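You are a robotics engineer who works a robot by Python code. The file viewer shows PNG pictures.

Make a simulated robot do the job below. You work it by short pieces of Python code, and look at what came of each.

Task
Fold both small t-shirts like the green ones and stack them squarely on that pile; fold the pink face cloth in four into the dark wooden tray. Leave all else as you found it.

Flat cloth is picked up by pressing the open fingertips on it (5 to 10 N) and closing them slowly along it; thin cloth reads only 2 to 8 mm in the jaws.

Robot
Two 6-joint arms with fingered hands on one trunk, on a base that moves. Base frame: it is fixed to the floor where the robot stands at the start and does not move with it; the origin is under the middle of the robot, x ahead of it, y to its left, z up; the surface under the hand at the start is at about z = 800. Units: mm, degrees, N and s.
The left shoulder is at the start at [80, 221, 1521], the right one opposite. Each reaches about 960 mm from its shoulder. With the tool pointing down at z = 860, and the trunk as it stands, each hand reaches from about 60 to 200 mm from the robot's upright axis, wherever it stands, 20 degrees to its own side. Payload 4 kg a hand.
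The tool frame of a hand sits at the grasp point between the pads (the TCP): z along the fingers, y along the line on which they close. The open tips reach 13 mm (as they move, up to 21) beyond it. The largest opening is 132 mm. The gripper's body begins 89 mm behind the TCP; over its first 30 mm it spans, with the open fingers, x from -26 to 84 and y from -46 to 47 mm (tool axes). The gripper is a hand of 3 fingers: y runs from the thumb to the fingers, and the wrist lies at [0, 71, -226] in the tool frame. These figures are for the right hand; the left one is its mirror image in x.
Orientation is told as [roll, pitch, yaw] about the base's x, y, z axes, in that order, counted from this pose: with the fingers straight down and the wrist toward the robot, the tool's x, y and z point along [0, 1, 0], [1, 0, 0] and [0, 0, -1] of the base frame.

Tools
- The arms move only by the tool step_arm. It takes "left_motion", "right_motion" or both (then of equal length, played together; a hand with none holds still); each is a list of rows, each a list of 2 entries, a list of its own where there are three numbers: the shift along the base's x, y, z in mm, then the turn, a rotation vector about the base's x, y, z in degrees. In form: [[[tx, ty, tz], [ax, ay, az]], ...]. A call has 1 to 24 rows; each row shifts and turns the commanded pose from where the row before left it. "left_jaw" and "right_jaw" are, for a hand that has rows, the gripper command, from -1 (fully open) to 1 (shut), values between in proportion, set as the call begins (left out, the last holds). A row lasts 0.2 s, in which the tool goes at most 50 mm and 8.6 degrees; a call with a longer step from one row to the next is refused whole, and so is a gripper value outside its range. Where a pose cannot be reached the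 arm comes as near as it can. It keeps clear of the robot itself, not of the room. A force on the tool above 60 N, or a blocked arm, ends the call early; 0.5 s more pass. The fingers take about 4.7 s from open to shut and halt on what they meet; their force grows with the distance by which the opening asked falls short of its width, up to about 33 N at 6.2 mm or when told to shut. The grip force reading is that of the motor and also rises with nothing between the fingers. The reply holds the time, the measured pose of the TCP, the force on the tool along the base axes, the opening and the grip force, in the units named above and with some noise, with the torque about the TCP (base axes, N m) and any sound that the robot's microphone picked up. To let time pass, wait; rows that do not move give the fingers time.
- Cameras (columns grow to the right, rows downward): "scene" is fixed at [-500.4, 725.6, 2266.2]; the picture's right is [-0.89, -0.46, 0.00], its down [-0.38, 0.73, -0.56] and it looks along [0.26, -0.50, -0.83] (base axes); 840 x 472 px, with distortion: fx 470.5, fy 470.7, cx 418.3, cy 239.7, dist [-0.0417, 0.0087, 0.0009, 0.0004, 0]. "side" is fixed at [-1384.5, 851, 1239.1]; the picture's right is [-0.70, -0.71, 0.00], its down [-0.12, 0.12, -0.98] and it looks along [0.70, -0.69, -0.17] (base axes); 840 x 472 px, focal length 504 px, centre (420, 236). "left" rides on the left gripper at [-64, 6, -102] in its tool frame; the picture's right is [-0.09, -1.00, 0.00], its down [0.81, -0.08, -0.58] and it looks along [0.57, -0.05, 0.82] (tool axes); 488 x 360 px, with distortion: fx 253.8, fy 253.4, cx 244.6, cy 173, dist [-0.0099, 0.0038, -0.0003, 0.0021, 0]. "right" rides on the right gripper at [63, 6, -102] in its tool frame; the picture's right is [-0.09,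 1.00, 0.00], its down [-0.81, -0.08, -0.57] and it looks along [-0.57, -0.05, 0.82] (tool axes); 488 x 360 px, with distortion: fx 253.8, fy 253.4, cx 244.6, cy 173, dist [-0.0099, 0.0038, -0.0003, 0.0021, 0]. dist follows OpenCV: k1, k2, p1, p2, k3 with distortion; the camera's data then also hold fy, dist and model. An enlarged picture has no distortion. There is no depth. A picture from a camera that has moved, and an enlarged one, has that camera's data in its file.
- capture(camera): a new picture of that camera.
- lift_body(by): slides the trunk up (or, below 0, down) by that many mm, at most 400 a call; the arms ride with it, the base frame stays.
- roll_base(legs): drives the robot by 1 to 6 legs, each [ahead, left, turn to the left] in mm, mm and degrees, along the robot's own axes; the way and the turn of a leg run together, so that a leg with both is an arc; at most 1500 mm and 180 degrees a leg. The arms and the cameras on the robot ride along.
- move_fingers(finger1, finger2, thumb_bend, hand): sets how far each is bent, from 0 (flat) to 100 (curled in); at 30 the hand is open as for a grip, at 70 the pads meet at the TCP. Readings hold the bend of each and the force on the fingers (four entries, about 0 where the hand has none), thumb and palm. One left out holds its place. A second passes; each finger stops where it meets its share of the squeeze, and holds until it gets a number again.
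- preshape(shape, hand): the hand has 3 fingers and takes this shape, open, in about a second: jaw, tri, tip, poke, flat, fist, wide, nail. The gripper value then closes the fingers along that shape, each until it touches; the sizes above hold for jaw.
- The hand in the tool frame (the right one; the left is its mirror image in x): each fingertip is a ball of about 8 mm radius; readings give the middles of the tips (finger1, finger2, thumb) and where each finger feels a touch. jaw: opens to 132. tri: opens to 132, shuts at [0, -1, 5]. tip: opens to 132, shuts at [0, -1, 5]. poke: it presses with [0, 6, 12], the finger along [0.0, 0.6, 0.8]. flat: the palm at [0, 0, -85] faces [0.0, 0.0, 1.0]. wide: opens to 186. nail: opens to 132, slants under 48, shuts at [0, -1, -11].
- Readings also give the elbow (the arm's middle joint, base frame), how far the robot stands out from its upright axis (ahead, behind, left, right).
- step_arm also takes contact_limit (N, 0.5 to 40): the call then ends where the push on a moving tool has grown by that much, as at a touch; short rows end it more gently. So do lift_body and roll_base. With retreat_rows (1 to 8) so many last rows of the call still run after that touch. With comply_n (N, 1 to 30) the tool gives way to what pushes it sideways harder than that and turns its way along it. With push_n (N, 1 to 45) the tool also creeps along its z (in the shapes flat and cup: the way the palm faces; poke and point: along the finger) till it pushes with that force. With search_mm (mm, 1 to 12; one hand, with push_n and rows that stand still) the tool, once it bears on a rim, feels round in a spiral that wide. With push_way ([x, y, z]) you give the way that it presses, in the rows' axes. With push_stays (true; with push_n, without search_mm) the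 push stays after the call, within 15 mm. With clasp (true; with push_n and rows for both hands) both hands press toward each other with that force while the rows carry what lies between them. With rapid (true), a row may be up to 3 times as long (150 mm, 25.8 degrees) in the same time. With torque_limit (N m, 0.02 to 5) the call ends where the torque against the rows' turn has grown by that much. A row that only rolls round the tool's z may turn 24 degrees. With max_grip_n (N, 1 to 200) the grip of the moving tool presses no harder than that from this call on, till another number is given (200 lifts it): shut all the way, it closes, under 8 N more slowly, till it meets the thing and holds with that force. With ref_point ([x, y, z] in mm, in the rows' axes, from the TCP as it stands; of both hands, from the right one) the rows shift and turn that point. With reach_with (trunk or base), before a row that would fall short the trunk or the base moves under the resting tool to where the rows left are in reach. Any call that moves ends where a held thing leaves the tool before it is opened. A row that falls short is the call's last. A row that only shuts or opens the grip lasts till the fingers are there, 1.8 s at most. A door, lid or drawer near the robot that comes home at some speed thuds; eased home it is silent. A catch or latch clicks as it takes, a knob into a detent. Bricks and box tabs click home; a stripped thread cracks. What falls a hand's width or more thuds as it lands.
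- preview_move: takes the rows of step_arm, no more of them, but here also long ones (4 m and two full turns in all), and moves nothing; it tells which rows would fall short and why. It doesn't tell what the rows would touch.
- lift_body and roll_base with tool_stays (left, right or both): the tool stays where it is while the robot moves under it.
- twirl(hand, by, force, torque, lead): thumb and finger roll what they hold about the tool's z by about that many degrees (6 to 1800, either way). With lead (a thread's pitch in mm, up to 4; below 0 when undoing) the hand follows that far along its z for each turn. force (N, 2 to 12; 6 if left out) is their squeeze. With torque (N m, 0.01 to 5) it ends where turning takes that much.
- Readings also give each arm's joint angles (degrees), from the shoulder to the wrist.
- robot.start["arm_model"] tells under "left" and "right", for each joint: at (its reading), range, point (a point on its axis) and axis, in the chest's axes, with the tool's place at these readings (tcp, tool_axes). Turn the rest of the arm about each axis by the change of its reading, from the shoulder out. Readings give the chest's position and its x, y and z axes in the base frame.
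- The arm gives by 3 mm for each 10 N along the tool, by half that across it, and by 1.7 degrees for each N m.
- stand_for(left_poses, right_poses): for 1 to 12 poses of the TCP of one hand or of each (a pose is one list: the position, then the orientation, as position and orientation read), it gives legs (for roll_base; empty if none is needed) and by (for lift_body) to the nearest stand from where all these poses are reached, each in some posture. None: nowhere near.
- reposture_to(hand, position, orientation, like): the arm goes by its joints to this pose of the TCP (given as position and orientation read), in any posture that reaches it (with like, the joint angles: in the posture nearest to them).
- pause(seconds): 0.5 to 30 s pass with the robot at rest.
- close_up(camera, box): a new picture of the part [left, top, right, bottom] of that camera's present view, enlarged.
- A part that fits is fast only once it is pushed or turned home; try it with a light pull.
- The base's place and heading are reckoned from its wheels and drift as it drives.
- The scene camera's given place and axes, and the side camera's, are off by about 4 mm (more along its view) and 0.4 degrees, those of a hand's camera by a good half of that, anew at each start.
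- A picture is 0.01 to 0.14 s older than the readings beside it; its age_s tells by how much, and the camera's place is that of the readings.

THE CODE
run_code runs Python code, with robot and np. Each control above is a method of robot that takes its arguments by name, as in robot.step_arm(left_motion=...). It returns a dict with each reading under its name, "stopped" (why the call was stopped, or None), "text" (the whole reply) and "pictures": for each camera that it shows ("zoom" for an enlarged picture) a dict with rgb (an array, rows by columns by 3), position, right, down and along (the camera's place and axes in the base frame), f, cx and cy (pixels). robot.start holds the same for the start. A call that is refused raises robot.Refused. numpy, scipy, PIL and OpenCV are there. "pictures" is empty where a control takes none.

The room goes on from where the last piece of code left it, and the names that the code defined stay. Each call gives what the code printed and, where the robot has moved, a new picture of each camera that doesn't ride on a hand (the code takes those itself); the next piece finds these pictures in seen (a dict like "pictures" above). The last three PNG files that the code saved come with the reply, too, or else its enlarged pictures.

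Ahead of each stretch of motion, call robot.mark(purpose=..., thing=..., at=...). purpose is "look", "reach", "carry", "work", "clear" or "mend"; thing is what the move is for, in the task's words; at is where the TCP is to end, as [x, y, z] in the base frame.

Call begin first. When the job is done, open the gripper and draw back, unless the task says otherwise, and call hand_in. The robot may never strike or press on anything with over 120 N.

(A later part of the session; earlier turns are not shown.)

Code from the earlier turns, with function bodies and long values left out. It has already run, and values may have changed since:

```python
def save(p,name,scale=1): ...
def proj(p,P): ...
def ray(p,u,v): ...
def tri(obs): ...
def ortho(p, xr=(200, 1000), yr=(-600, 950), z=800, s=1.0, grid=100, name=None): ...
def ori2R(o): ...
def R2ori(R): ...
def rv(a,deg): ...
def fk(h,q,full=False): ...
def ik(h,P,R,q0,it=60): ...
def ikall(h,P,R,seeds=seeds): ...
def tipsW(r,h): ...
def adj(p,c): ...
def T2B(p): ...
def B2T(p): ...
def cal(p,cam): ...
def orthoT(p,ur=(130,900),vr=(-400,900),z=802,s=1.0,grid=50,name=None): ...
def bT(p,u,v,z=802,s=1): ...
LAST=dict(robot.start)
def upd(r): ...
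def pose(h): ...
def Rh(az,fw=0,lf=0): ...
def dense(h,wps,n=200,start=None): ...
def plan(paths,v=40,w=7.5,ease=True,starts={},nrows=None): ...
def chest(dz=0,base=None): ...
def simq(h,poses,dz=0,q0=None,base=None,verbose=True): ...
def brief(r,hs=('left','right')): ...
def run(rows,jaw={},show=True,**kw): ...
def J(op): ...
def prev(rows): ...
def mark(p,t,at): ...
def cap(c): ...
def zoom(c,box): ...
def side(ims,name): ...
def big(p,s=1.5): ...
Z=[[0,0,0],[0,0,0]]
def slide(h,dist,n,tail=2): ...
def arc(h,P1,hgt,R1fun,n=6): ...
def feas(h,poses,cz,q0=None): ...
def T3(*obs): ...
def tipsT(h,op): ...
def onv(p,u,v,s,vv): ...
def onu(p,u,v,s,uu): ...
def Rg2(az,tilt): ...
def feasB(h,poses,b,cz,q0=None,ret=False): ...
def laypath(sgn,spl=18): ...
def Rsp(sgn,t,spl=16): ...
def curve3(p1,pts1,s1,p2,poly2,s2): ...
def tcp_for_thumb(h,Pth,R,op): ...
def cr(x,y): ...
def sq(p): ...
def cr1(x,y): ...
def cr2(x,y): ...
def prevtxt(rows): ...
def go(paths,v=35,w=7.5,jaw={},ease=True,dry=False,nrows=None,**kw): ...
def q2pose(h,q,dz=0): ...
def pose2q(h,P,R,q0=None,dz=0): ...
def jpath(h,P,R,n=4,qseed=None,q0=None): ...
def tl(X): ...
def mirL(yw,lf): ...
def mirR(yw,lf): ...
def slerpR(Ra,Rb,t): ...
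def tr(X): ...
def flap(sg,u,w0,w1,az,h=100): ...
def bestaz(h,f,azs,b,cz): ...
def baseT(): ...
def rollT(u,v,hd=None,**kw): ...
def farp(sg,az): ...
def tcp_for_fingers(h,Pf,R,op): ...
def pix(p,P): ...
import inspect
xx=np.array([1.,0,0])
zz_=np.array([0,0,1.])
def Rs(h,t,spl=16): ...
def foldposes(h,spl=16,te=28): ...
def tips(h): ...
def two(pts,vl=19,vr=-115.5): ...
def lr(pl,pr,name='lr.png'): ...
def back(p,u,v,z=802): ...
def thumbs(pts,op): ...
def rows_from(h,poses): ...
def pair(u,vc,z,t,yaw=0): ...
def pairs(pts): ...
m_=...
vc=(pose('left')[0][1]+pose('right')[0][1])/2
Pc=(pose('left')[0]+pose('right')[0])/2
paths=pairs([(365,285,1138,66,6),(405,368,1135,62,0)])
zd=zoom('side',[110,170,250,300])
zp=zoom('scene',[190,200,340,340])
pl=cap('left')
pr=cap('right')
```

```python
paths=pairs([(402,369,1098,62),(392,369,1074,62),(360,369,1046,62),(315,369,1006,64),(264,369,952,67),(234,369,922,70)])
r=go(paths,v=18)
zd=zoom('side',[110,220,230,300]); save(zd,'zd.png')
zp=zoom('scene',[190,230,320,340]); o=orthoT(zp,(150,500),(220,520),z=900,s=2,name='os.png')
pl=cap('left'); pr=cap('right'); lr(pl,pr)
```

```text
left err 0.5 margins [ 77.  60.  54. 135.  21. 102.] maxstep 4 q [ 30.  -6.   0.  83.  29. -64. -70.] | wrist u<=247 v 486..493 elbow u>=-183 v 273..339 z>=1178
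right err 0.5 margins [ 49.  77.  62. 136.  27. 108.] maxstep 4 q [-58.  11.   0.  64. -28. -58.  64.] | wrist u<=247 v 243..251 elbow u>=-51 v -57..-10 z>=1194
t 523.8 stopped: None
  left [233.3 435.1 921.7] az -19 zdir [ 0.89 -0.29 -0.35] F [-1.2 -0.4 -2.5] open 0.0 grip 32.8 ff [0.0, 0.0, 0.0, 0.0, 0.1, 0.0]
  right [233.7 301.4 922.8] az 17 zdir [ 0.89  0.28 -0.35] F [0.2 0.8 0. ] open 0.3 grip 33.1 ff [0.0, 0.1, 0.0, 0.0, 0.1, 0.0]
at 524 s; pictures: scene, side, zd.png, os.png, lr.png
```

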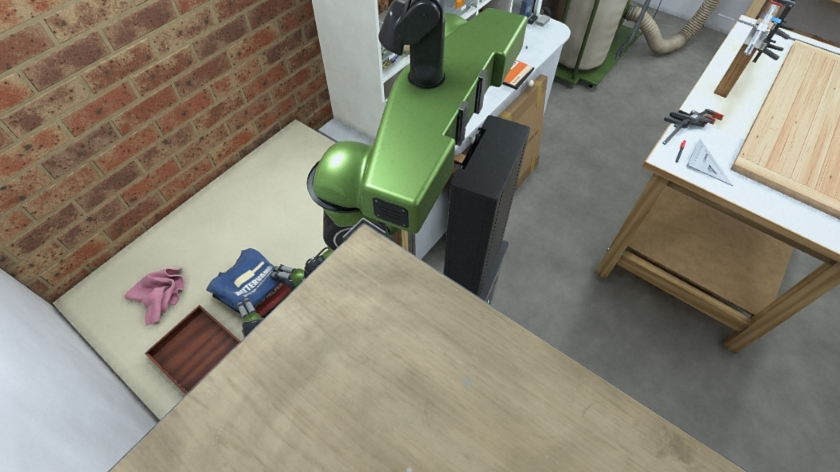

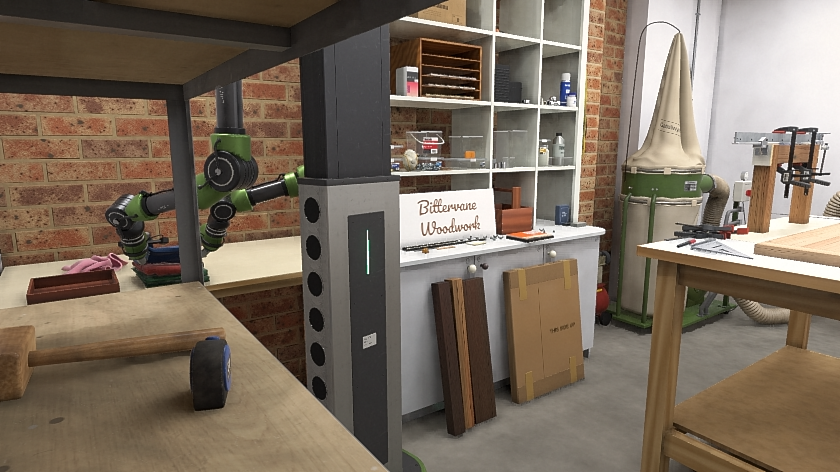

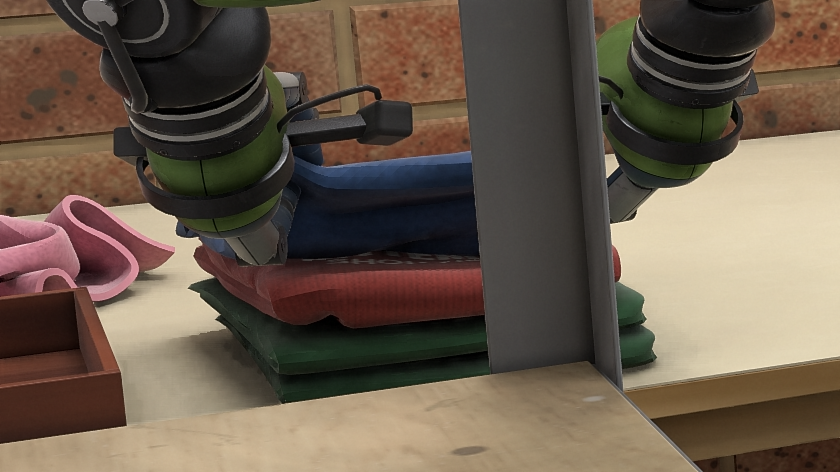

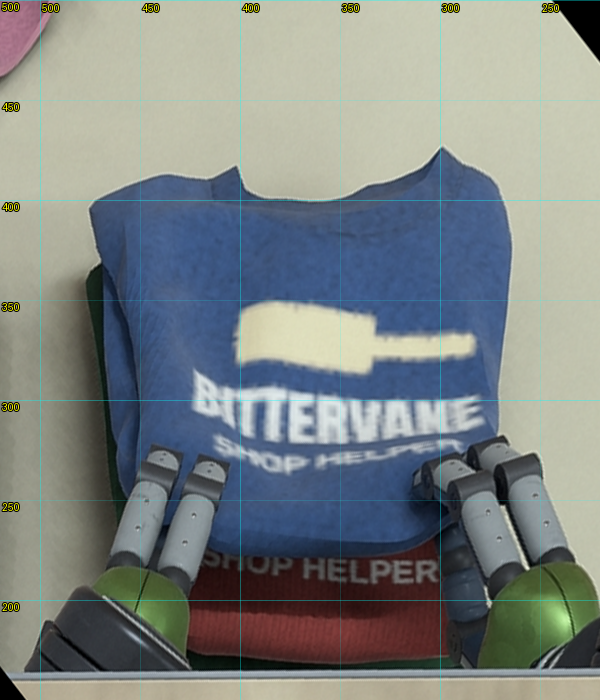

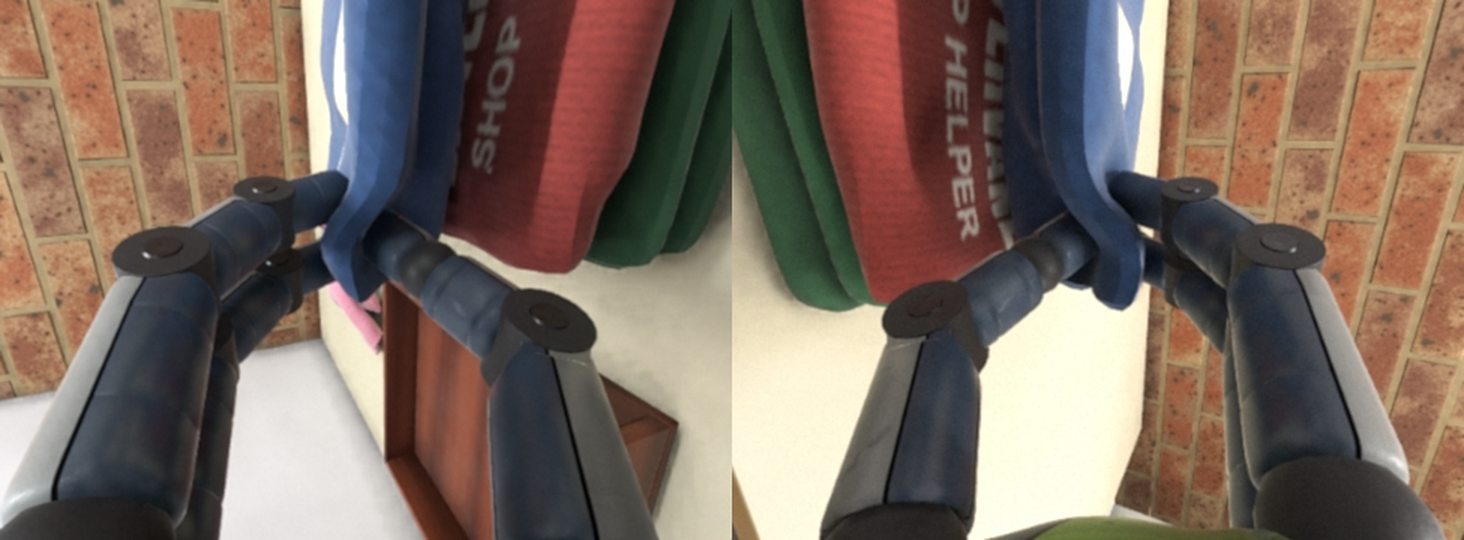

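```python
r=go(pairs([(224,368.5,919,70)]),v=8)
mark('clear','folded blue t-shirt',[140,435,940])
rows={}
for h in ('left','right'):
    P_,R_=pose(h); rows[h]=[[T2B(R_[:,1]*2.8).tolist(),[0,0,0]]]*6+[Z]
r=run(rows,jaw={'left':J(34),'right':J(34)})
pl=cap('left'); pr=cap('right'); lr(pl,pr,'lr0.png')
PL,RL=pose('left'); PR,RR=pose('right')
paths={'left':[(PL+[-30,3,-3],RL),(PL+[-85,10,0],RL)],'right':[(PR+[-30,-3,-3],RR),(PR+[-85,-10,0],RR)]}
r=go(paths,v=16)
zd=zoom('side',[110,220,230,300]); 
zp=zoom('scene',[190,230,320,340]); o=orthoT(zp,(150,500),(220,520),z=900,s=2,name='os.png')
pl=cap('left'); pr=cap('right'); lr(pl,pr); save(zd,'zd.png')
```

```text
left err 0.1 margins [ 76.  60.  64. 135.  50. 100.] maxstep 1 q [ 31.  -6.   0.  83.  29. -64. -72.] | wrist u<=50 v 493..493 elbow u>=-188 v 269..271 z>=1178
right err 0.1 margins [ 48.  76.  61. 136.  57. 107.] maxstep 1 q [-59.  10.   0.  63. -28. -58.  65.] | wrist u<=50 v 243..244 elbow u>=-55 v -57..-57 z>=1194
t 525.1 stopped: None
  left [224.5 435.4 918.9] az -18 zdir [ 0.89 -0.3  -0.34] F [-1.5 -0.7 -2.4] open 0.0 grip 32.6 ff [0.0, 0.0, 0.0, 0.1, 0.1, 0.0]
  right [224.6 302.  918.5] az 18 zdir [ 0.89  0.29 -0.35] F [ 1.  -0.3 -0.1] open 0.3 grip 33.1 ff [0.0, 0.1, 0.1, 0.0, 0.1, 0.0]
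t 526.9 stopped: None
  left [229.4 434.6 934.6] az -18 zdir [ 0.89 -0.3  -0.34] F [-2.3  0.3 -2.6] open 35.9 grip 0.0 ff [0.1, 0.0, 0.0, 0.0, 0.1, 0.0]
  right [230.  303.8 934.2] az 18 zdir [ 0.89  0.29 -0.35] F [-0.1 -0.1 -0.2] open 34.0 grip 0.1 ff [0.1, 0.0, 0.1, 0.1, 0.0, 0.1]
left err 0.5 margins [ 63.  52.  55. 134.  42.  89.] maxstep 3 q [ 44. -14.   0.  92.  30. -73. -83.] | wrist u<=43 v 494..504 elbow u>=-213 v 229..266 z>=1178
right err 0.3 margins [ 38.  71.  65. 135.  48.  99.] maxstep 2 q [-69.   5.   0.  73. -29. -67.  73.] | wrist u<=45 v 235..244 elbow u>=-79 v -88..-63 z>=1185
t 528.8 stopped: None
  left [144.7 444.3 934.6] az -18 zdir [ 0.89 -0.3  -0.34] F [-1.5 -0.2 -2.4] open 35.9 grip 0.1 ff [0.0, 0.0, 0.0, 0.0, 0.0, 0.0]
  right [144.7 293.  934.2] az 18 zdir [ 0.89  0.29 -0.35] F [ 0.5 -0.2 -0.1] open 33.9 grip 0.0 ff [0.1, 0.0, 0.0, 0.1, 0.1, 0.0]
at 529 s; pictures: scene, side, os.png, lr.png, zd.png
```

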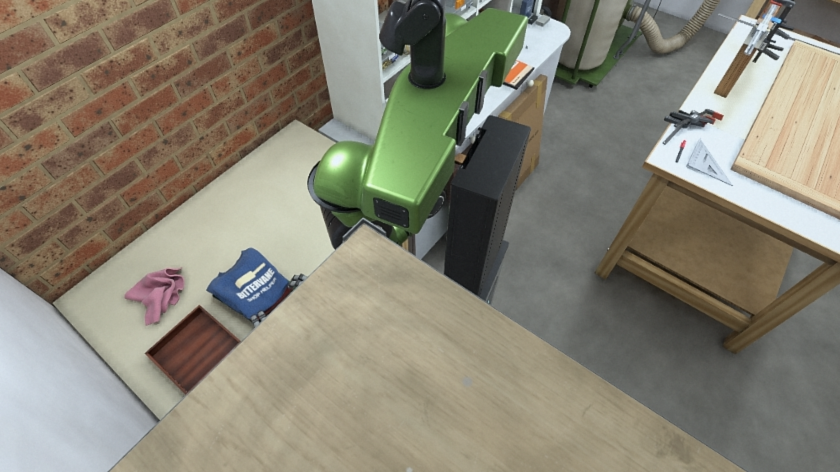

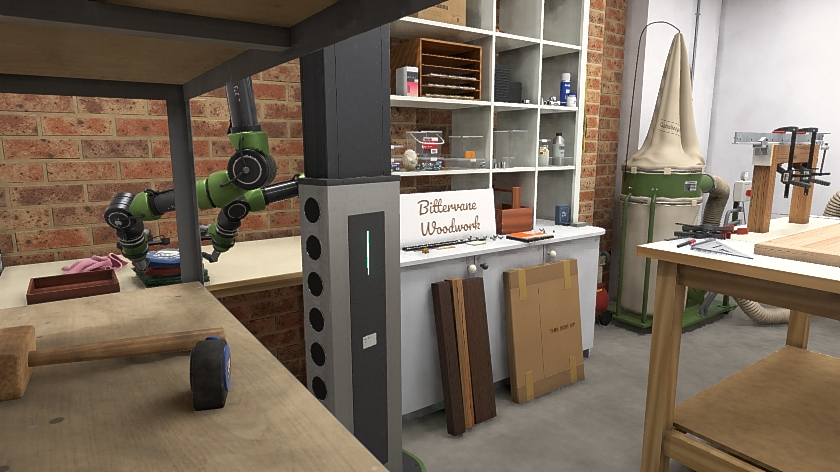

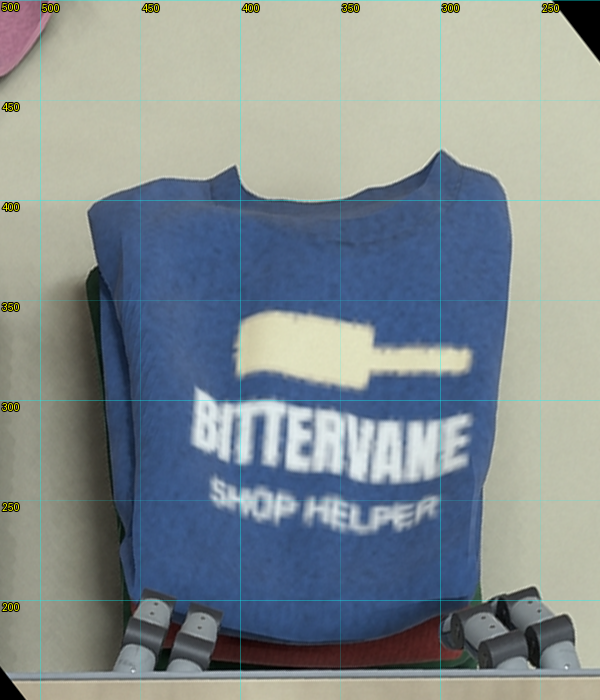

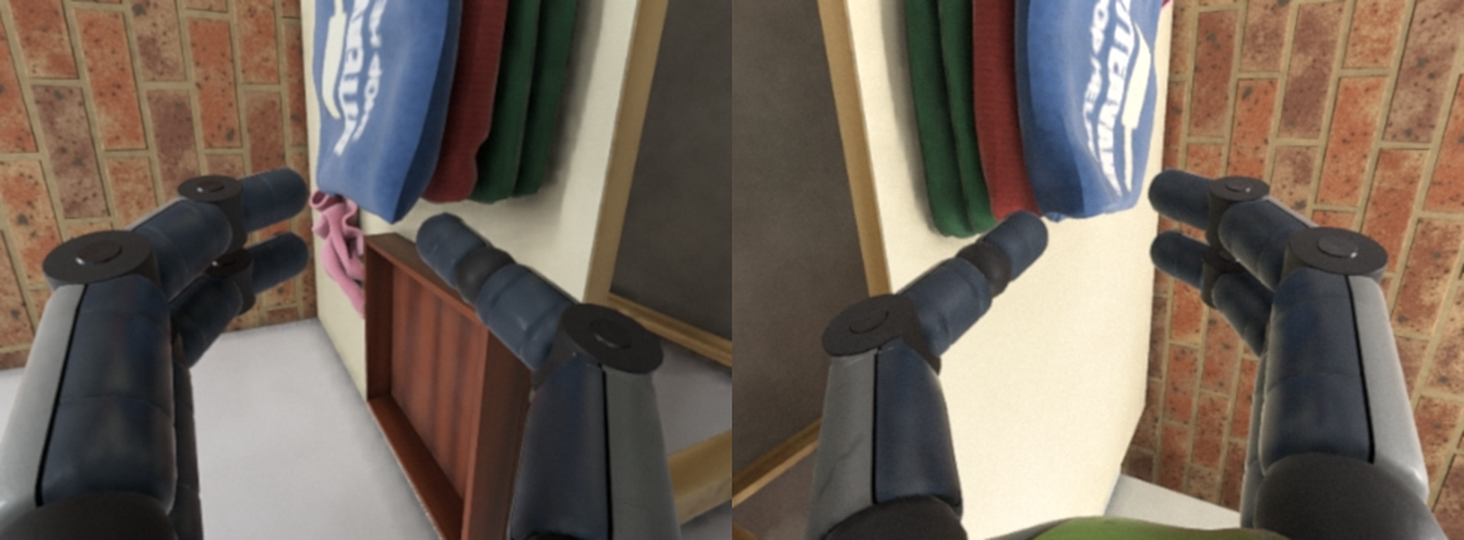

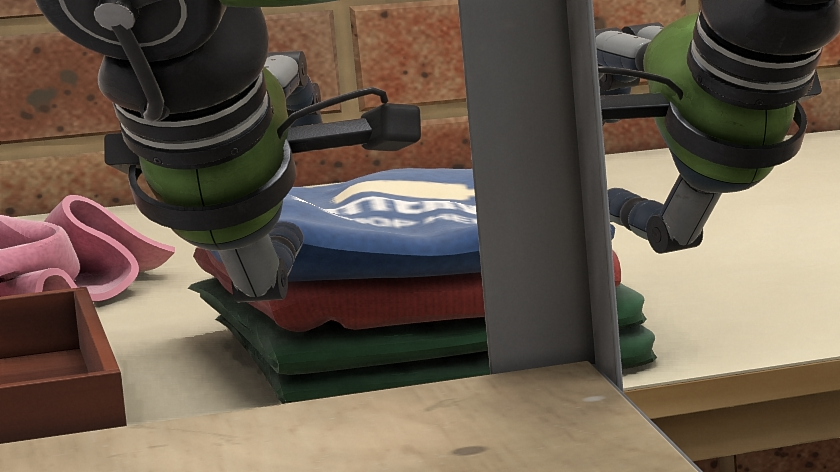

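```python
zp=zoom('scene',[110,255,200,335]); save(zp,'zp.png',1.3)
zd=zoom('side',[52,240,137,288]); save(zd,'zd.png',1.3)
o=orthoT(zp,(440,760),(420,740),z=815,s=3,name='os.png'); print(zp['rgb'].shape,zd['rgb'].shape)
```

```text
(475, 840, 3) (472, 840, 3)
at 529 s; pictures: zp.png, zd.png, os.png
```

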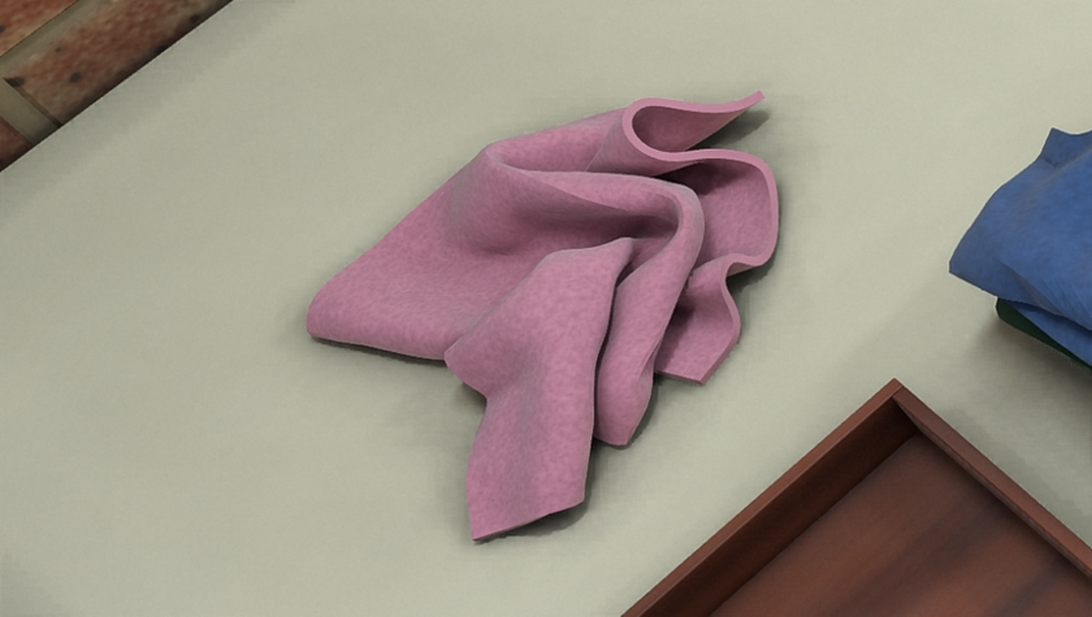

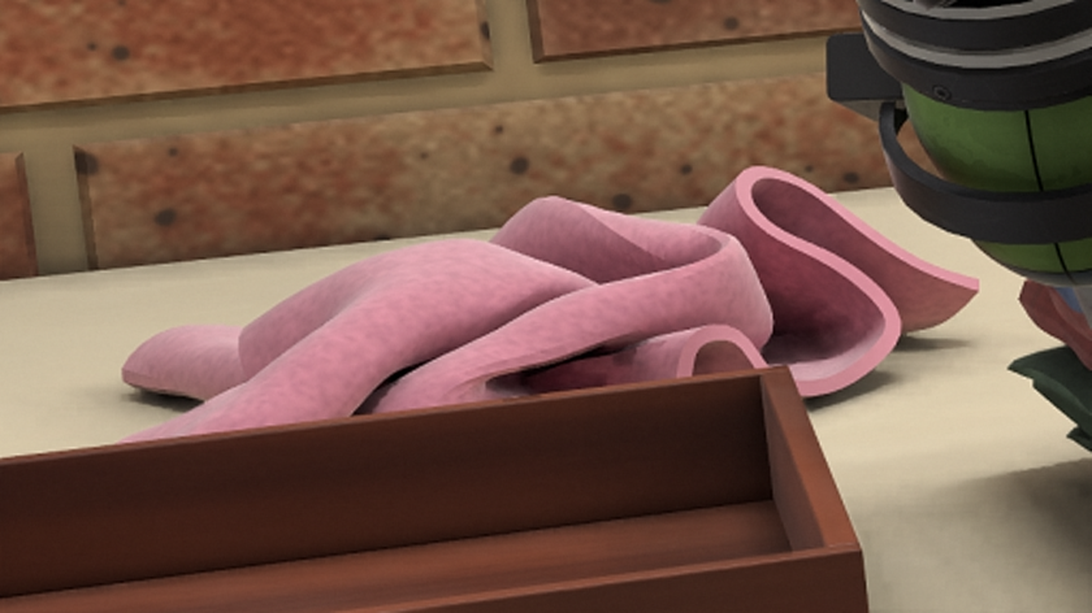

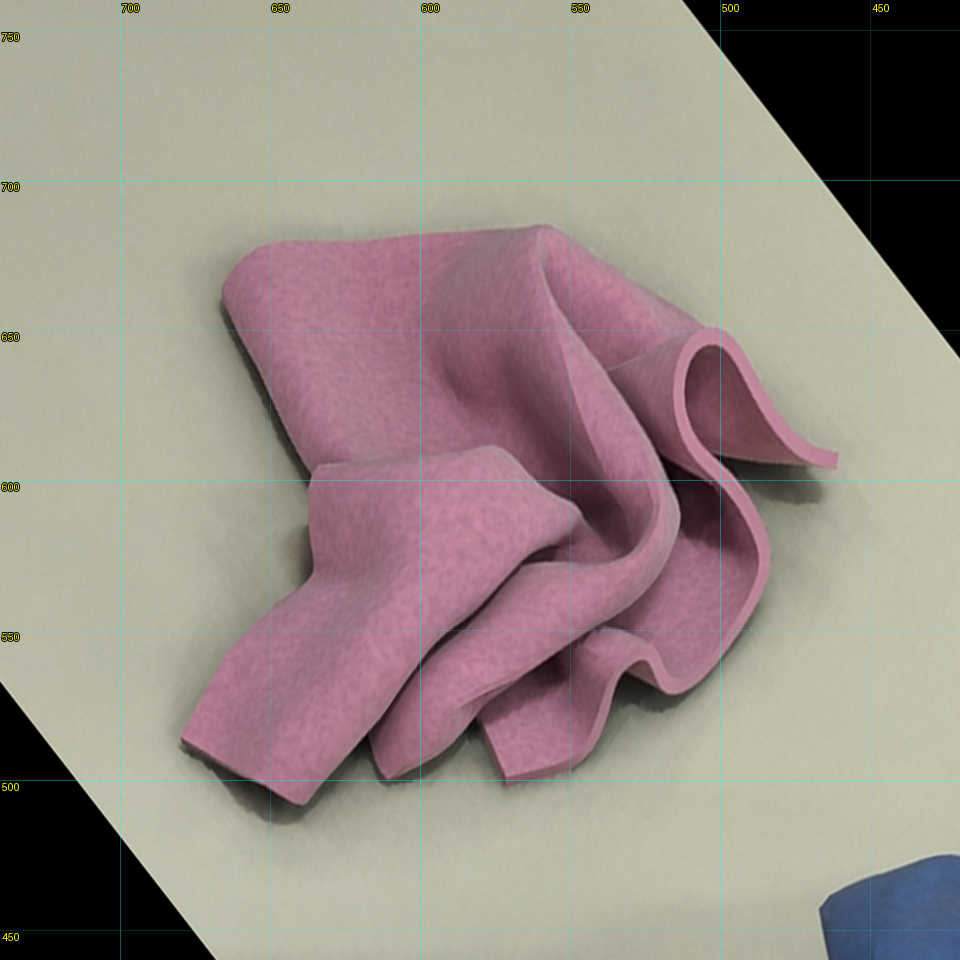

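```python
S=1.3
print('A',T3((zp,763,95,S),(zd,977,285,S)))
sc=[(763,95),(735,108),(690,106),(645,101),(628,120),(640,148),(680,157),(730,156),(765,168),(775,210),(768,255)]
sd=[(977,285),(950,280),(920,264),(860,225),(790,180),(755,173),(743,195),(770,232),(830,262),(875,290),(893,325),(870,365),(820,388)]
try:
    c=curve3(zp,sc,S,zd,sd,S); print(c)
except Exception as e: print('err',e)
for a,b in (((645,101),(755,172)),((765,168),(885,300)),((768,255),(815,390)),((726,268),(715,330)),((490,148),(552,198)),((308,318),(124,372))):
    print(a,T3((zp,*a,S),(zd,*b,S)))
print('B',bT(zp,703,380,805,S))
zp2=zoom('scene',[162,260,192,280]); save(zp2,'zp.png'); zd2=zoom('side',[105,248,135,272]); save(zd2,'zd.png')
```

```text
A (array([603.7, 461.9, 816.9]), [[-0.8, 0.5], [1.2, 0.1]])
(763, 95) -> [603.7 461.9 816.9] [977. 285.] err 2.6
(735, 108) -> [601.9 474.9 824.3] [925. 267.] err 0.7
(690, 106) -> [643.9 484.4 796.1] [885. 338.] err 0.6
(645, 101) -> [639.9 498.6 823.2] [820. 257.] err 0.7
(628, 120) -> [609.8 512.2 854.8] [761. 174.] err 0.7
(640, 148) -> [594.9 517.7 852.1] [743. 195.] err 0.6
(680, 157) -> [569.  509.9 860.7] [778. 178.] err 0.9
(730, 156) -> [561.3 494.5 848.7] [848. 218.] err 0.7
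(765, 168) -> [546.5 488.2 844.8] [880. 238.] err 0.7
(775, 210) -> [555.  495.5 806.5] [862. 369.] err 0.6
(768, 255) -> [480.5 518.  878.6] [758. 174.] err 0.7
[[603.7 461.9 816.9]
 [601.9 474.9 824.3]
 [643.9 484.4 796.1]
 [639.9 498.6 823.2]
 [609.8 512.2 854.8]
 [594.9 517.7 852.1]
 [569.  509.9 860.7]
 [561.3 494.5 848.7]
 [546.5 488.2 844.8]
 [555.  495.5 806.5]
 [480.5 518.  878.6]]
(645, 101) (array([611.4, 507.5, 855.7]), [[-8.6, 7.0], [18.6, -2.6]])
(765, 168) (array([563.8, 486.9, 823.6]), [[-1.2, 0.9], [2.3, -0.1]])
(768, 255) (array([538.3, 510. , 805.5]), [[2.7, -2.4], [-6.7, 1.3]])
(726, 268) (array([530.6, 529.9, 827.3]), [[-0.4, 0.2], [0.4, 0.2]])
(490, 148) (array([655. , 560.8, 846. ]), [[-1.7, 1.3], [3.3, -0.2]])
(308, 318) (array([679. , 664.7, 804.6]), [[-3.6, 2.9], [7.7, -0.7]])
B [507.8 569.8 805. ]
at 529 s; pictures: zp.png, zd.png
```

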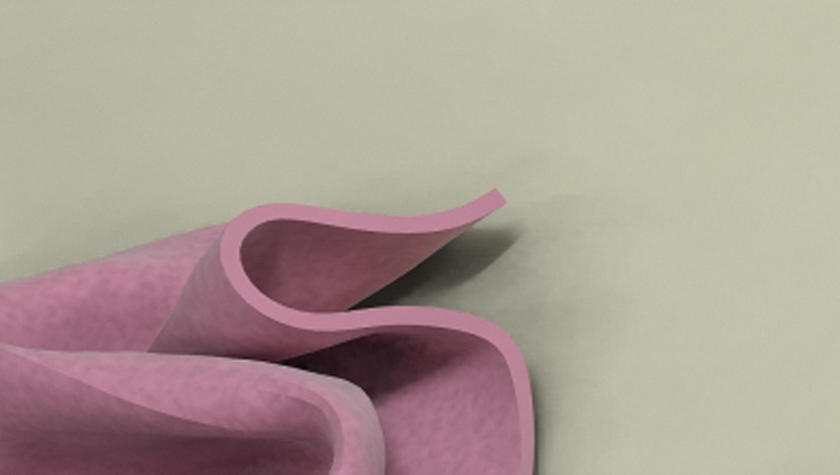

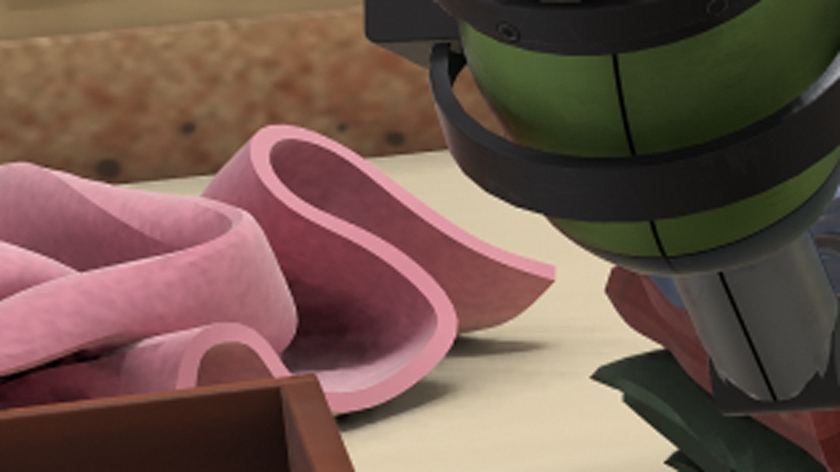

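```python
e1=curve3(zp2,[(503,194),(460,217),(410,224),(350,218),(300,211)],1,zd2,[(555,271),(520,264),(480,245),(430,212),(380,172),(330,143),(290,131)],1)
e2=curve3(zp2,[(503,203),(460,232),(420,262),(380,290),(355,304)],1,zd2,[(555,280),(530,303),(500,322),(460,332)],1)
```

```text
(503, 194) -> [604.3 461.2 817. ] [555. 271.] err 3.8
(460, 217) -> [602.6 471.6 822.2] [503. 256.] err 1.2
(410, 224) -> [604.  480.6 829.6] [455. 228.] err 2.2
(350, 218) -> [609.  489.3 838.4] [405. 192.] err 1.3
(300, 211) -> [614.4 495.8 844.7] [368. 165.] err 1.3
(503, 203) -> [604.3 462.2 814.5] [553. 282.] err 1.3
(460, 232) -> [613.7 472.4 804.9] [502. 320.] err 1.5
(420, 262) -> [616.  482.  802.8] [460. 332.] err 12.1
(380, 290) -> [617.5 487.2 802.3] [460. 332.] err 76.2
(355, 304) -> [619.3 490.1 801.8] [460. 332.] err 112.9
at 529 s; pictures: none, as the robot has not moved
```

```python
yy=np.array([0,1.,0])
def Rv(az,lv,lu=0):  # vertical hand, tips lean lv to +v, lu to +u
    return rv(xx,lv)@rv(yy,-lu)@rv(zz_,az)@Rh(0,0,0)
print(np.round(Rv(90,20,10)[:,2],2),np.round(Rv(90,0,0).T,2).tolist())
def foldset(opt,v0,uN=198,uF=458,azL=90,azR=-90,luL=0,luR=0):
    sg=-1 if opt==1 else 1
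    seq=[(-60,1130,0),(-60,1080,0),(40,990,-10),(160,900,-20),(280,840,-25),(230,900,-10),(140,950,0),(60,900,15),(20,835,25)]
    L=[(np.array([uF,v0+sg*d_,z_],float),Rv(azL,sg*l_,luL)) for d_,z_,l_ in seq]
    R_=[(np.array([uN,v0+sg*d_,z_],float),Rv(azR,sg*l_,luR)) for d_,z_,l_ in seq]
    return L,R_
import itertools,time
t0=time.time(); res=[]
for opt,v0 in ((1,60),(2,-150)):
  L,R_=foldset(opt,v0,luL=10,luR=10)
  for bu_,bv_,hd_ in itertools.product((-200,-120,-50),(-60,40,120),(-30,-10)):
    if np.hypot(bu_+333,bv_-380)<325 or np.hypot(bu_-200,bv_+325)<330: continue
    for cz in (1500,1580):
        ml=feasB('left',L,(bu_,bv_,hd_),cz)
        if ml is None or ml<0: continue
        mr=feasB('right',R_,(bu_,bv_,hd_),cz)
        if mr is None: continue
        res.append((round(min(ml,mr)),opt,bu_,bv_,hd_,cz,round(ml),round(mr)))
res.sort(reverse=True); print(time.time()-t0); print(res[:15])
```

```text
[ 0.17  0.34 -0.93] [[-1.0, 0.0, 0.0], [0.0, 1.0, 0.0], [0.0, 0.0, -1.0]]
2.393569231033325
[(-6, 2, -50, -60, -10, 1580, 19, -6)]
at 529 s; pictures: none, as the robot has not moved
```

```python
def scan(h,mk,opts,bases,czs):
    out=[]
    for o_ in opts:
        ps=mk(o_)
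        for b_ in bases:
            for cz in czs:
                m_=feasB(h,ps,b_,cz)
                if m_ is not None: out.append((round(m_),o_,b_,cz))
    out.sort(key=lambda t:-t[0]); return out
bases=[b_ for b_ in itertools.product((-260,-180,-100,-20),(-100,-20,60,140),(-30,0,30)) if np.hypot(b_[0]+333,b_[1]-380)>=325 and np.hypot(b_[0]-200,b_[1]+325)>=330]
print(len(bases))
t0=time.time()
tab={}
for opt,v0 in ((1,60),(2,-150)):
  sg=-1 if opt==1 else 1
  seq=[(-60,1100,0),(40,990,-10),(160,900,-15),(280,840,-15),(230,900,-10),(140,950,0),(60,900,10),(20,835,15)]
  for h in ('left','right'):
    for uu in (198,458):
      mk=lambda o_: [(np.array([uu,v0+sg*d_,z_],float),Rv(o_[0],sg*l_,o_[1])) for d_,z_,l_ in seq]
      tab[opt,h,uu]=scan(h,mk,[(90,0),(90,25),(-90,0),(-90,25)],bases,(1500,1575))
      print(opt,h,uu,len(tab[opt,h,uu]),tab[opt,h,uu][:3],round(time.time()-t0))
```

```text
39
1 left 198 39 [(16, (90, 25), (-180, -100, 30), 1575), (15, (90, 25), (-260, -100, 0), 1575), (13, (90, 25), (-260, -100, 30), 1500)] 8
1 left 458 25 [(14, (90, 25), (-100, -20, -30), 1575), (13, (90, 25), (-180, -100, -30), 1575), (11, (90, 25), (-180, -20, -30), 1500)] 17
1 right 198 111 [(32, (-90, 25), (-260, -20, -30), 1500), (32, (-90, 25), (-260, 60, -30), 1500), (32, (-90, 25), (-180, -20, -30), 1500)] 25
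1 right 458 70 [(37, (-90, 25), (-180, -100, 30), 1500), (37, (-90, 25), (-100, -20, 0), 1500), (33, (-90, 25), (-20, 60, -30), 1500)] 34
2 left 198 106 [(36, (90, 25), (-260, -100, 30), 1500), (33, (90, 25), (-260, 60, 0), 1500), (30, (90, 25), (-180, -20, 30), 1500)] 42
2 left 458 58 [(34, (90, 25), (-180, -20, -30), 1500), (34, (90, 25), (-100, -100, 0), 1500), (33, (90, 25), (-180, 60, -30), 1500)] 51
2 right 198 51 [(14, (-90, 25), (-260, -20, 0), 1575), (14, (-90, 25), (-180, 60, -30), 1575), (11, (-90, 25), (-260, -20, -30), 1500)] 59
2 right 458 47 [(17, (90, 25), (-100, 140, 30), 1575), (15, (90, 25), (-180, 60, 30), 1500), (15, (90, 25), (-100, 140, 0), 1500)] 67
at 529 s; pictures: none, as the robot has not moved
```

```python
comb=[]
for opt in (1,2):
  for uL,uR in ((458,198),(198,458)):
    for ml,oL,bL,cL in tab[opt,'left',uL]:
      for mr,oR,bR,cR in tab[opt,'right',uR]:
        if bL==bR and cL==cR: comb.append((min(ml,mr),opt,'Lfar' if uL==458 else 'Rfar',oL,oR,bL,cL,ml,mr))
comb.sort(key=lambda t:-t[0])
for c_ in comb[:20]: print(c_)
print(LAST['left_joint angles'], robot.start['arm_model']['left'] if False else [ (j['range']) for j in robot.start['arm_model']['left']['joints']] if isinstance(robot.start['arm_model']['left'],dict) and 'joints' in robot.start['arm_model']['left'] else type(robot.start['arm_model']['left']))
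```

```text
(16, 1, 'Rfar', (90, 25), (-90, 25), (-180, -100, 30), 1575, 16, 18)
(15, 2, 'Rfar', (90, 25), (90, 25), (-180, 60, 30), 1500, 22, 15)
(15, 2, 'Rfar', (90, 25), (-90, 25), (-180, -20, 30), 1575, 16, 15)
(14, 1, 'Lfar', (90, 25), (-90, 0), (-100, -20, -30), 1575, 14, 25)
(14, 1, 'Lfar', (90, 25), (-90, 25), (-100, -20, -30), 1575, 14, 25)
(14, 2, 'Rfar', (90, 25), (-90, 25), (-100, -100, 30), 1575, 26, 14)
(14, 2, 'Rfar', (90, 0), (-90, 25), (-100, -100, 30), 1575, 22, 14)
(13, 1, 'Rfar', (90, 25), (-90, 25), (-260, -100, 30), 1500, 13, 21)
(13, 2, 'Rfar', (90, 25), (-90, 25), (-180, -100, 30), 1500, 28, 13)
(13, 2, 'Rfar', (90, 0), (-90, 25), (-100, 60, 0), 1575, 18, 13)
(13, 2, 'Rfar', (90, 0), (-90, 25), (-180, -100, 30), 1500, 17, 13)
(13, 2, 'Rfar', (90, 0), (-90, 25), (-100, -20, 0), 1500, 17, 13)
(13, 2, 'Rfar', (90, 25), (-90, 25), (-100, -20, 0), 1500, 14, 13)
(13, 2, 'Rfar', (90, 0), (90, 25), (-100, 140, 0), 1500, 13, 15)
(12, 2, 'Rfar', (90, 25), (-90, 25), (-180, 60, 0), 1500, 26, 12)
(12, 2, 'Rfar', (90, 0), (-90, 25), (-180, 60, 0), 1500, 22, 12)
(12, 2, 'Rfar', (90, 25), (-90, 25), (-100, -20, 30), 1575, 22, 12)
(12, 2, 'Rfar', (90, 0), (-90, 25), (-100, -20, 30), 1575, 19, 12)
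(11, 1, 'Lfar', (90, 25), (-90, 25), (-180, -20, -30), 1500, 11, 32)
(11, 1, 'Lfar', (90, 25), (-90, 0), (-180, -20, -30), 1500, 11, 20)
[44.5, -14.0, 0.0, 92.7, 30.7, -73.1, -83.1] <class 'dict'>
at 529 s; pictures: none, as the robot has not moved
```

```python
RA=Rs('left',27,20); PA=np.array([607,489,824.])
print(np.round(RA.T,2))
for b_ in [(-120,60,0),(-100,100,0),(-60,100,0),(-60,60,10),(-20,100,0),(-20,150,0),(-100,20,20),(-60,20,20)]:
  print(b_,[ (cz,[None if (m_:=feasB('left',[(PA+[-10,0,70],RA_),(PA,RA_),(PA+[-60,-60,200],Rs('left',50,20))],b_,cz)) is None else round(m_) for RA_ in (RA,Rs('left',35,20))]) for cz in (1470,1510,1555)])
hang=[(np.array([430,60,1230.]),Rv(90,0,60))]
for b_ in [(-100,-20,-30),(-140,-20,-30),(-180,-20,-30),(-140,20,-30),(-100,-20,-15)]:
  print(b_,[(cz,feasB('left',hang,b_,cz),feasB('right',[(np.array([400,60,940.]),Rv(-90,0,80))],b_,cz)) for cz in (1555,)])
```

```text
[[ 0.34  0.94  0.  ]
 [ 0.84 -0.3   0.45]
 [ 0.43 -0.16 -0.89]]
(-120, 60, 0) [(1470, [None, None]), (1510, [None, None]), (1555, [None, None])]
(-100, 100, 0) [(1470, [None, None]), (1510, [None, None]), (1555, [None, None])]
(-60, 100, 0) [(1470, [6, 7]), (1510, [None, -8]), (1555, [None, None])]
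(-60, 60, 10) [(1470, [None, None]), (1510, [None, None]), (1555, [None, None])]
(-20, 100, 0) [(1470, [5, 5]), (1510, [10, 12]), (1555, [None, None])]
(-20, 150, 0) [(1470, [6, 6]), (1510, [12, 12]), (1555, [None, 5])]
(-100, 20, 20) [(1470, [None, None]), (1510, [None, None]), (1555, [None, None])]
(-60, 20, 20) [(1470, [None, None]), (1510, [None, None]), (1555, [None, None])]
(-100, -20, -30) [(1555, None, None)]
(-140, -20, -30) [(1555, np.float64(-5.313025093890587), None)]
(-180, -20, -30) [(1555, np.float64(-0.3448644078540326), None)]
(-140, 20, -30) [(1555, np.float64(-4.847168223175828), np.float64(5.435002647768101))]
(-100, -20, -15) [(1555, np.float64(-4.231923097736171), None)]
at 529 s; pictures: none, as the robot has not moved
```

```python
am=robot.start['arm_model']['left']
print({k:(v if k!='joints' else None) for k,v in am.items()} if len(str(am))<3000 else am.keys())
for j in am.get('joints',[]): print(j)
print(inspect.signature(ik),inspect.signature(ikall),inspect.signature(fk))
for b_ in [(-20,150,0)]:
    for p_ in [(PA+[-10,0,70],RA),(PA,RA),(PA+[-60,-60,200],Rs('left',50,20))]:
        print(feasB('left',[p_],b_,1510,ret=True))
print(feasB('left',hang,(-180,-20,-30),1555,ret=True))
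print(feasB('right',[(np.array([400,60,940.]),Rv(-90,0,80))],(-140,20,-30),1555,ret=True))
```

```text
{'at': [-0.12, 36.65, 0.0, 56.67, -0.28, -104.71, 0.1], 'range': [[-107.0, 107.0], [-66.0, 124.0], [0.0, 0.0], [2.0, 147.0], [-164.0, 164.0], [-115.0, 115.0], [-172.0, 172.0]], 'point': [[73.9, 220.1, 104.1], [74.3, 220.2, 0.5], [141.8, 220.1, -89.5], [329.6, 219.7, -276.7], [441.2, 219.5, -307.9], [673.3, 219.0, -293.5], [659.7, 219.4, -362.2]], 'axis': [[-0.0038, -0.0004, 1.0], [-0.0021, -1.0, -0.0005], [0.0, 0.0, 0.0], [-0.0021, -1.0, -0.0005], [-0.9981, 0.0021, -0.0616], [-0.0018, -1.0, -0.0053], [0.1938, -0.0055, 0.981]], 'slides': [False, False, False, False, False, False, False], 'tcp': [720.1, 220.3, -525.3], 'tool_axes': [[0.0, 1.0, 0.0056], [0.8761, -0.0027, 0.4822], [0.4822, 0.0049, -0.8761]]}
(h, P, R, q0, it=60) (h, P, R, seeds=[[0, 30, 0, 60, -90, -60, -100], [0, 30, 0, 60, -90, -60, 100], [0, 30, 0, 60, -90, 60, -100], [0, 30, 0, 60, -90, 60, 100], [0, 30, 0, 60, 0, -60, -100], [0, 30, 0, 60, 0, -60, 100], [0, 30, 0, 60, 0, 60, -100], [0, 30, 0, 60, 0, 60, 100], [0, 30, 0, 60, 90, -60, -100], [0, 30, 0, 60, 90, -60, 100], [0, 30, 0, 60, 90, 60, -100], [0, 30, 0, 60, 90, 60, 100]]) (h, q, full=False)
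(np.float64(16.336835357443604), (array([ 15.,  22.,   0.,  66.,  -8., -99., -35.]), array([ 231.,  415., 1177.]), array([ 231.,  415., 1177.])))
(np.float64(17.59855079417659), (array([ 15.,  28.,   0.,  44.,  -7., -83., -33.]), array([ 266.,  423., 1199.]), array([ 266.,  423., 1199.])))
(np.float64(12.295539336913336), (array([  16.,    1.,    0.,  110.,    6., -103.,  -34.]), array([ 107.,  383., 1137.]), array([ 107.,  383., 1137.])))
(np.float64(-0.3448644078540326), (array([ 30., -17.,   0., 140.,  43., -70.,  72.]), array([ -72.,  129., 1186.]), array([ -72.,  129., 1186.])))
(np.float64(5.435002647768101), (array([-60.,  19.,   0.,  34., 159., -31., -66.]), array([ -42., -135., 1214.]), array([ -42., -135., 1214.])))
at 529 s; pictures: none, as the robot has not moved
```

```python
t0=time.time(); out=[]
for b_ in [(-100,-20,-30),(-100,40,-20),(-60,60,-30),(-20,150,-20),(-20,150,0)]:
  for cz in (1510,1575):
    for (hu,hv) in [(400,0),(480,0),(560,0),(400,-100),(480,-100),(480,100),(560,100)]:
      for psi in (0,30,60):
        ml=max([(-99 if (m_:=feasB('left',[(np.array([hu,hv,1200.]),rv(zz_,psi)@Rv(90,0,lu))],b_,cz)) is None else m_,lu) for lu in (20,55)])
        if ml[0]<8: continue
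        d_=rv(zz_,psi)@np.array([-30,0,0.])
        mr=max([(-99 if (m_:=feasB('right',[(np.array([hu,hv,920.])+d_,rv(zz_,psi)@Rv(-90,0,tl_))],b_,cz)) is None else m_,tl_) for tl_ in (70,90)])
        out.append((round(min(ml[0],mr[0])),b_,cz,(hu,hv),psi,(round(ml[0]),ml[1]),(round(mr[0]),mr[1])))
out.sort(key=lambda t:-t[0]); print(time.time()-t0)
for o_ in out[:25]: print(o_)
```

```text
10.840796709060669
(40, (-20, 150, 0), 1575, (480, -100), 0, (40, 55), (48, 70))
(35, (-20, 150, 0), 1510, (480, -100), 0, (35, 55), (44, 70))
(32, (-20, 150, 0), 1575, (400, -100), 0, (32, 55), (35, 70))
(30, (-20, 150, -20), 1575, (480, -100), 0, (30, 20), (42, 70))
(29, (-20, 150, 0), 1510, (560, 0), 0, (29, 55), (37, 90))
(29, (-20, 150, 0), 1575, (560, 0), 0, (35, 55), (29, 70))
(28, (-20, 150, 0), 1510, (400, -100), 0, (28, 55), (33, 70))
(28, (-20, 150, 0), 1510, (560, 100), 30, (28, 55), (45, 70))
(28, (-20, 150, 0), 1575, (480, 0), 0, (28, 20), (29, 70))
(27, (-20, 150, 0), 1575, (560, 100), 30, (27, 55), (32, 70))
(26, (-20, 150, -20), 1575, (560, 0), 0, (26, 20), (27, 70))
(25, (-100, 40, -20), 1510, (480, -100), 30, (25, 55), (34, 70))
(25, (-100, 40, -20), 1575, (480, -100), 0, (25, 20), (25, 70))
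(24, (-20, 150, -20), 1510, (560, 0), 30, (24, 55), (33, 70))
(23, (-20, 150, -20), 1575, (400, -100), 0, (23, 55), (48, 70))
(23, (-20, 150, 0), 1510, (560, 0), 30, (23, 55), (29, 70))
(22, (-20, 150, -20), 1510, (480, -100), 0, (22, 55), (45, 70))
(21, (-20, 150, 0), 1575, (400, 0), 0, (21, 20), (31, 90))
(21, (-20, 150, 0), 1575, (480, 100), 30, (21, 20), (45, 70))
(20, (-100, 40, -20), 1510, (400, -100), 30, (20, 55), (33, 70))
(20, (-20, 150, 0), 1510, (480, 0), 30, (20, 55), (24, 70))
(19, (-60, 60, -30), 1510, (480, -100), 30, (19, 55), (32, 70))
(19, (-20, 150, -20), 1510, (480, 0), 30, (19, 55), (31, 70))
(19, (-20, 150, 0), 1510, (480, 0), 0, (19, 55), (39, 90))
(18, (-20, 150, -20), 1510, (400, -100), 0, (18, 20), (43, 90))
at 529 s; pictures: none, as the robot has not moved
```

```python
def tonow(P,R,bn,czn):
    b0=baseT(); Rz=rv(zz_,b0[2]-bn[2]); P=np.array(P,float)
    Q=np.array([b0[0],b0[1],0])+Rz@(P-np.array([bn[0],bn[1],0])); Q[2]=P[2]+LAST['chest position'][2]-czn
    return Q,Rz@R
bn=(-20,150,0); czn=1512
TL=tonow([555,485,985],Rs('left',42,20),bn,czn)
for Pr_,tl_ in (([340,-90,960],80),([360,-110,960],75),([380,-120,980],80)):
    print(Pr_,feasB('right',[(np.array(Pr_,float),Rv(-90,0,tl_))],bn,czn,ret=True))
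print(feasB('right',[(np.array([490,-60,920.]),Rv(-90,0,80))],bn,czn,ret=True))
print(feasB('left',[(np.array([555,485,985.]),Rs('left',42,20))],bn,czn,ret=True))
print(feasB('left',[(np.array([520,-60,1200.]),Rv(90,0,55))],bn,czn,ret=True))
print(LAST['right_joint angles'])
```

```text
[340, -90, 960] (np.float64(20.397100072543893), (array([ 59., -35.,   0.,  99.,  79., -95., -21.]), array([ -34.,   87., 1184.]), array([ -34.,   87., 1184.])))
[360, -110, 960] (np.float64(24.367116599297944), (array([ 54., -33.,   0., 102.,  77., -91., -12.]), array([ -37.,   67., 1176.]), array([ -37.,   67., 1176.])))
[380, -120, 980] (np.float64(25.699610122834827), (array([ 52., -30.,   0., 101.,  82., -89., -13.]), array([ -35.,   52., 1169.]), array([ -35.,   52., 1169.])))
(np.float64(44.726571523971074), (array([ 16., -18.,   0.,  81.,  98., -57., -20.]), array([ -11.,  -50., 1143.]), array([ -11.,  -50., 1143.])))
(np.float64(11.133905280453419), (array([  20.,    8.,    0.,   98.,    1., -104.,  -40.]), array([ 144.,  400., 1146.]), array([ 144.,  400., 1146.])))
(np.float64(32.8435048177452), (array([-53.,  17.,   0., 107.,  -7., -61., 121.]), array([ 152.,  252., 1166.]), array([ 152.,  252., 1166.])))
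[-69.7, 4.6, 0.0, 73.9, -29.0, -67.3, 73.0]
at 529 s; pictures: none, as the robot has not moved
```

```python
TL=tonow([560,485,975],Rs('left',44,20),bn,czn); TR=tonow([380,-120,990],Rv(-90,0,80),bn,czn)
print(np.round(TL[0]),np.round(TR[0]))
wr=jpath('right',TR[0],TR[1],n=5,qseed=[52,-30,0,101,82,-89,-13])
PL,RL=pose('left')
wl=[(PL+(TL[0]-PL)*np.array([a_,b_,c_]),slerpR(RL,TL[1],k_)) for a_,b_,c_,k_ in ((0,0.1,0.45,0.1),(0.1,0.3,0.85,0.3),(0.45,0.55,1,0.55),(0.8,0.8,1,0.8),(1,1,1,1))]
for a,b in zip(wl,wr): print(np.round(a[0]),np.round(a[1][:,2],2),'|',np.round(b[0]),np.round(b[1][:,2],2))
paths={'left':wl,'right':wr}
go(paths,v=45,w=8,dry=True)
```

```text
[ 277.  492. 1018.] [ 235. -138. 1033.]
jpath right [-70.   5.   0.  74. -29. -67.  73.] -> [ 51. -30.   0. 103.  82. -89. -11.] err 0.1
[145. 449. 972.] [ 0.88 -0.28 -0.38] | [216. 148. 865.] [ 0.75  0.06 -0.66]
[ 158.  459. 1006.] [ 0.85 -0.23 -0.46] | [217.  44. 834.] [ 0.52  0.08 -0.85]
[ 204.  471. 1018.] [ 0.81 -0.18 -0.56] | [208. -10. 854.] [ 0.47  0.29 -0.83]
[ 250.  482. 1018.] [ 0.75 -0.13 -0.65] | [222. -55. 924.] [ 0.69  0.42 -0.59]
[ 277.  492. 1018.] [ 0.69 -0.09 -0.72] | [ 235. -138. 1033.] [ 0.96  0.22 -0.17]
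left err 0.4 margins [ 63.  51.  38. 134.  15.  90.] maxstep 4 q [  20.    7.    0.   96.    3. -100.  -40.] | wrist u<=171 v 502..505 elbow u>=-220 v 223..318 z>=1178
right err 0.1 margins [ 41.  36.  44.  82.  26. 101.] maxstep 8 q [ 51. -30.   0. 103.  82. -89. -11.] | wrist u<=160 v -255..222 elbow u>=-217 v -177..-61 z>=1178
right hand would fall short: row 16, 17, 18, 19, 20 (row 16: the arm would meet the robot's body; short by 7.0 mm and 2.0 degrees; the last pose is in reach with the trunk moved by -750.0 mm; with reach_with the robot looks for a place from which the rows are in reach)
left fingertips at the last pose, as now bent (base frame): [[375.0, 418.0, 1033.0], [382.0, 441.0, 1033.0], [342.0, 441.0, 998.0]]
right fingertips at the last pose, as now bent (base frame): [[216.0, -201.0, 1045.0], [211.0, -202.0, 1021.0], [210.0, -151.0, 1033.0]]

Traceback (most recent call last):
  File "code220", line 8, in <module>
    go(paths,v=45,w=8,dry=True)
    ~~^^^^^^^^^^^^^^^^^^^^^^^^^
  File "code108", line 12, in go
    if bad: raise RuntimeError('path not OK, nothing moved')
            ^^^^^^^^^^^^^^^^^^^^^^^^^^^^^^^^^^^^^^^^^^^^^^^^
RuntimeError: path not OK, nothing moved
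at 529 s; pictures: scene, side
```

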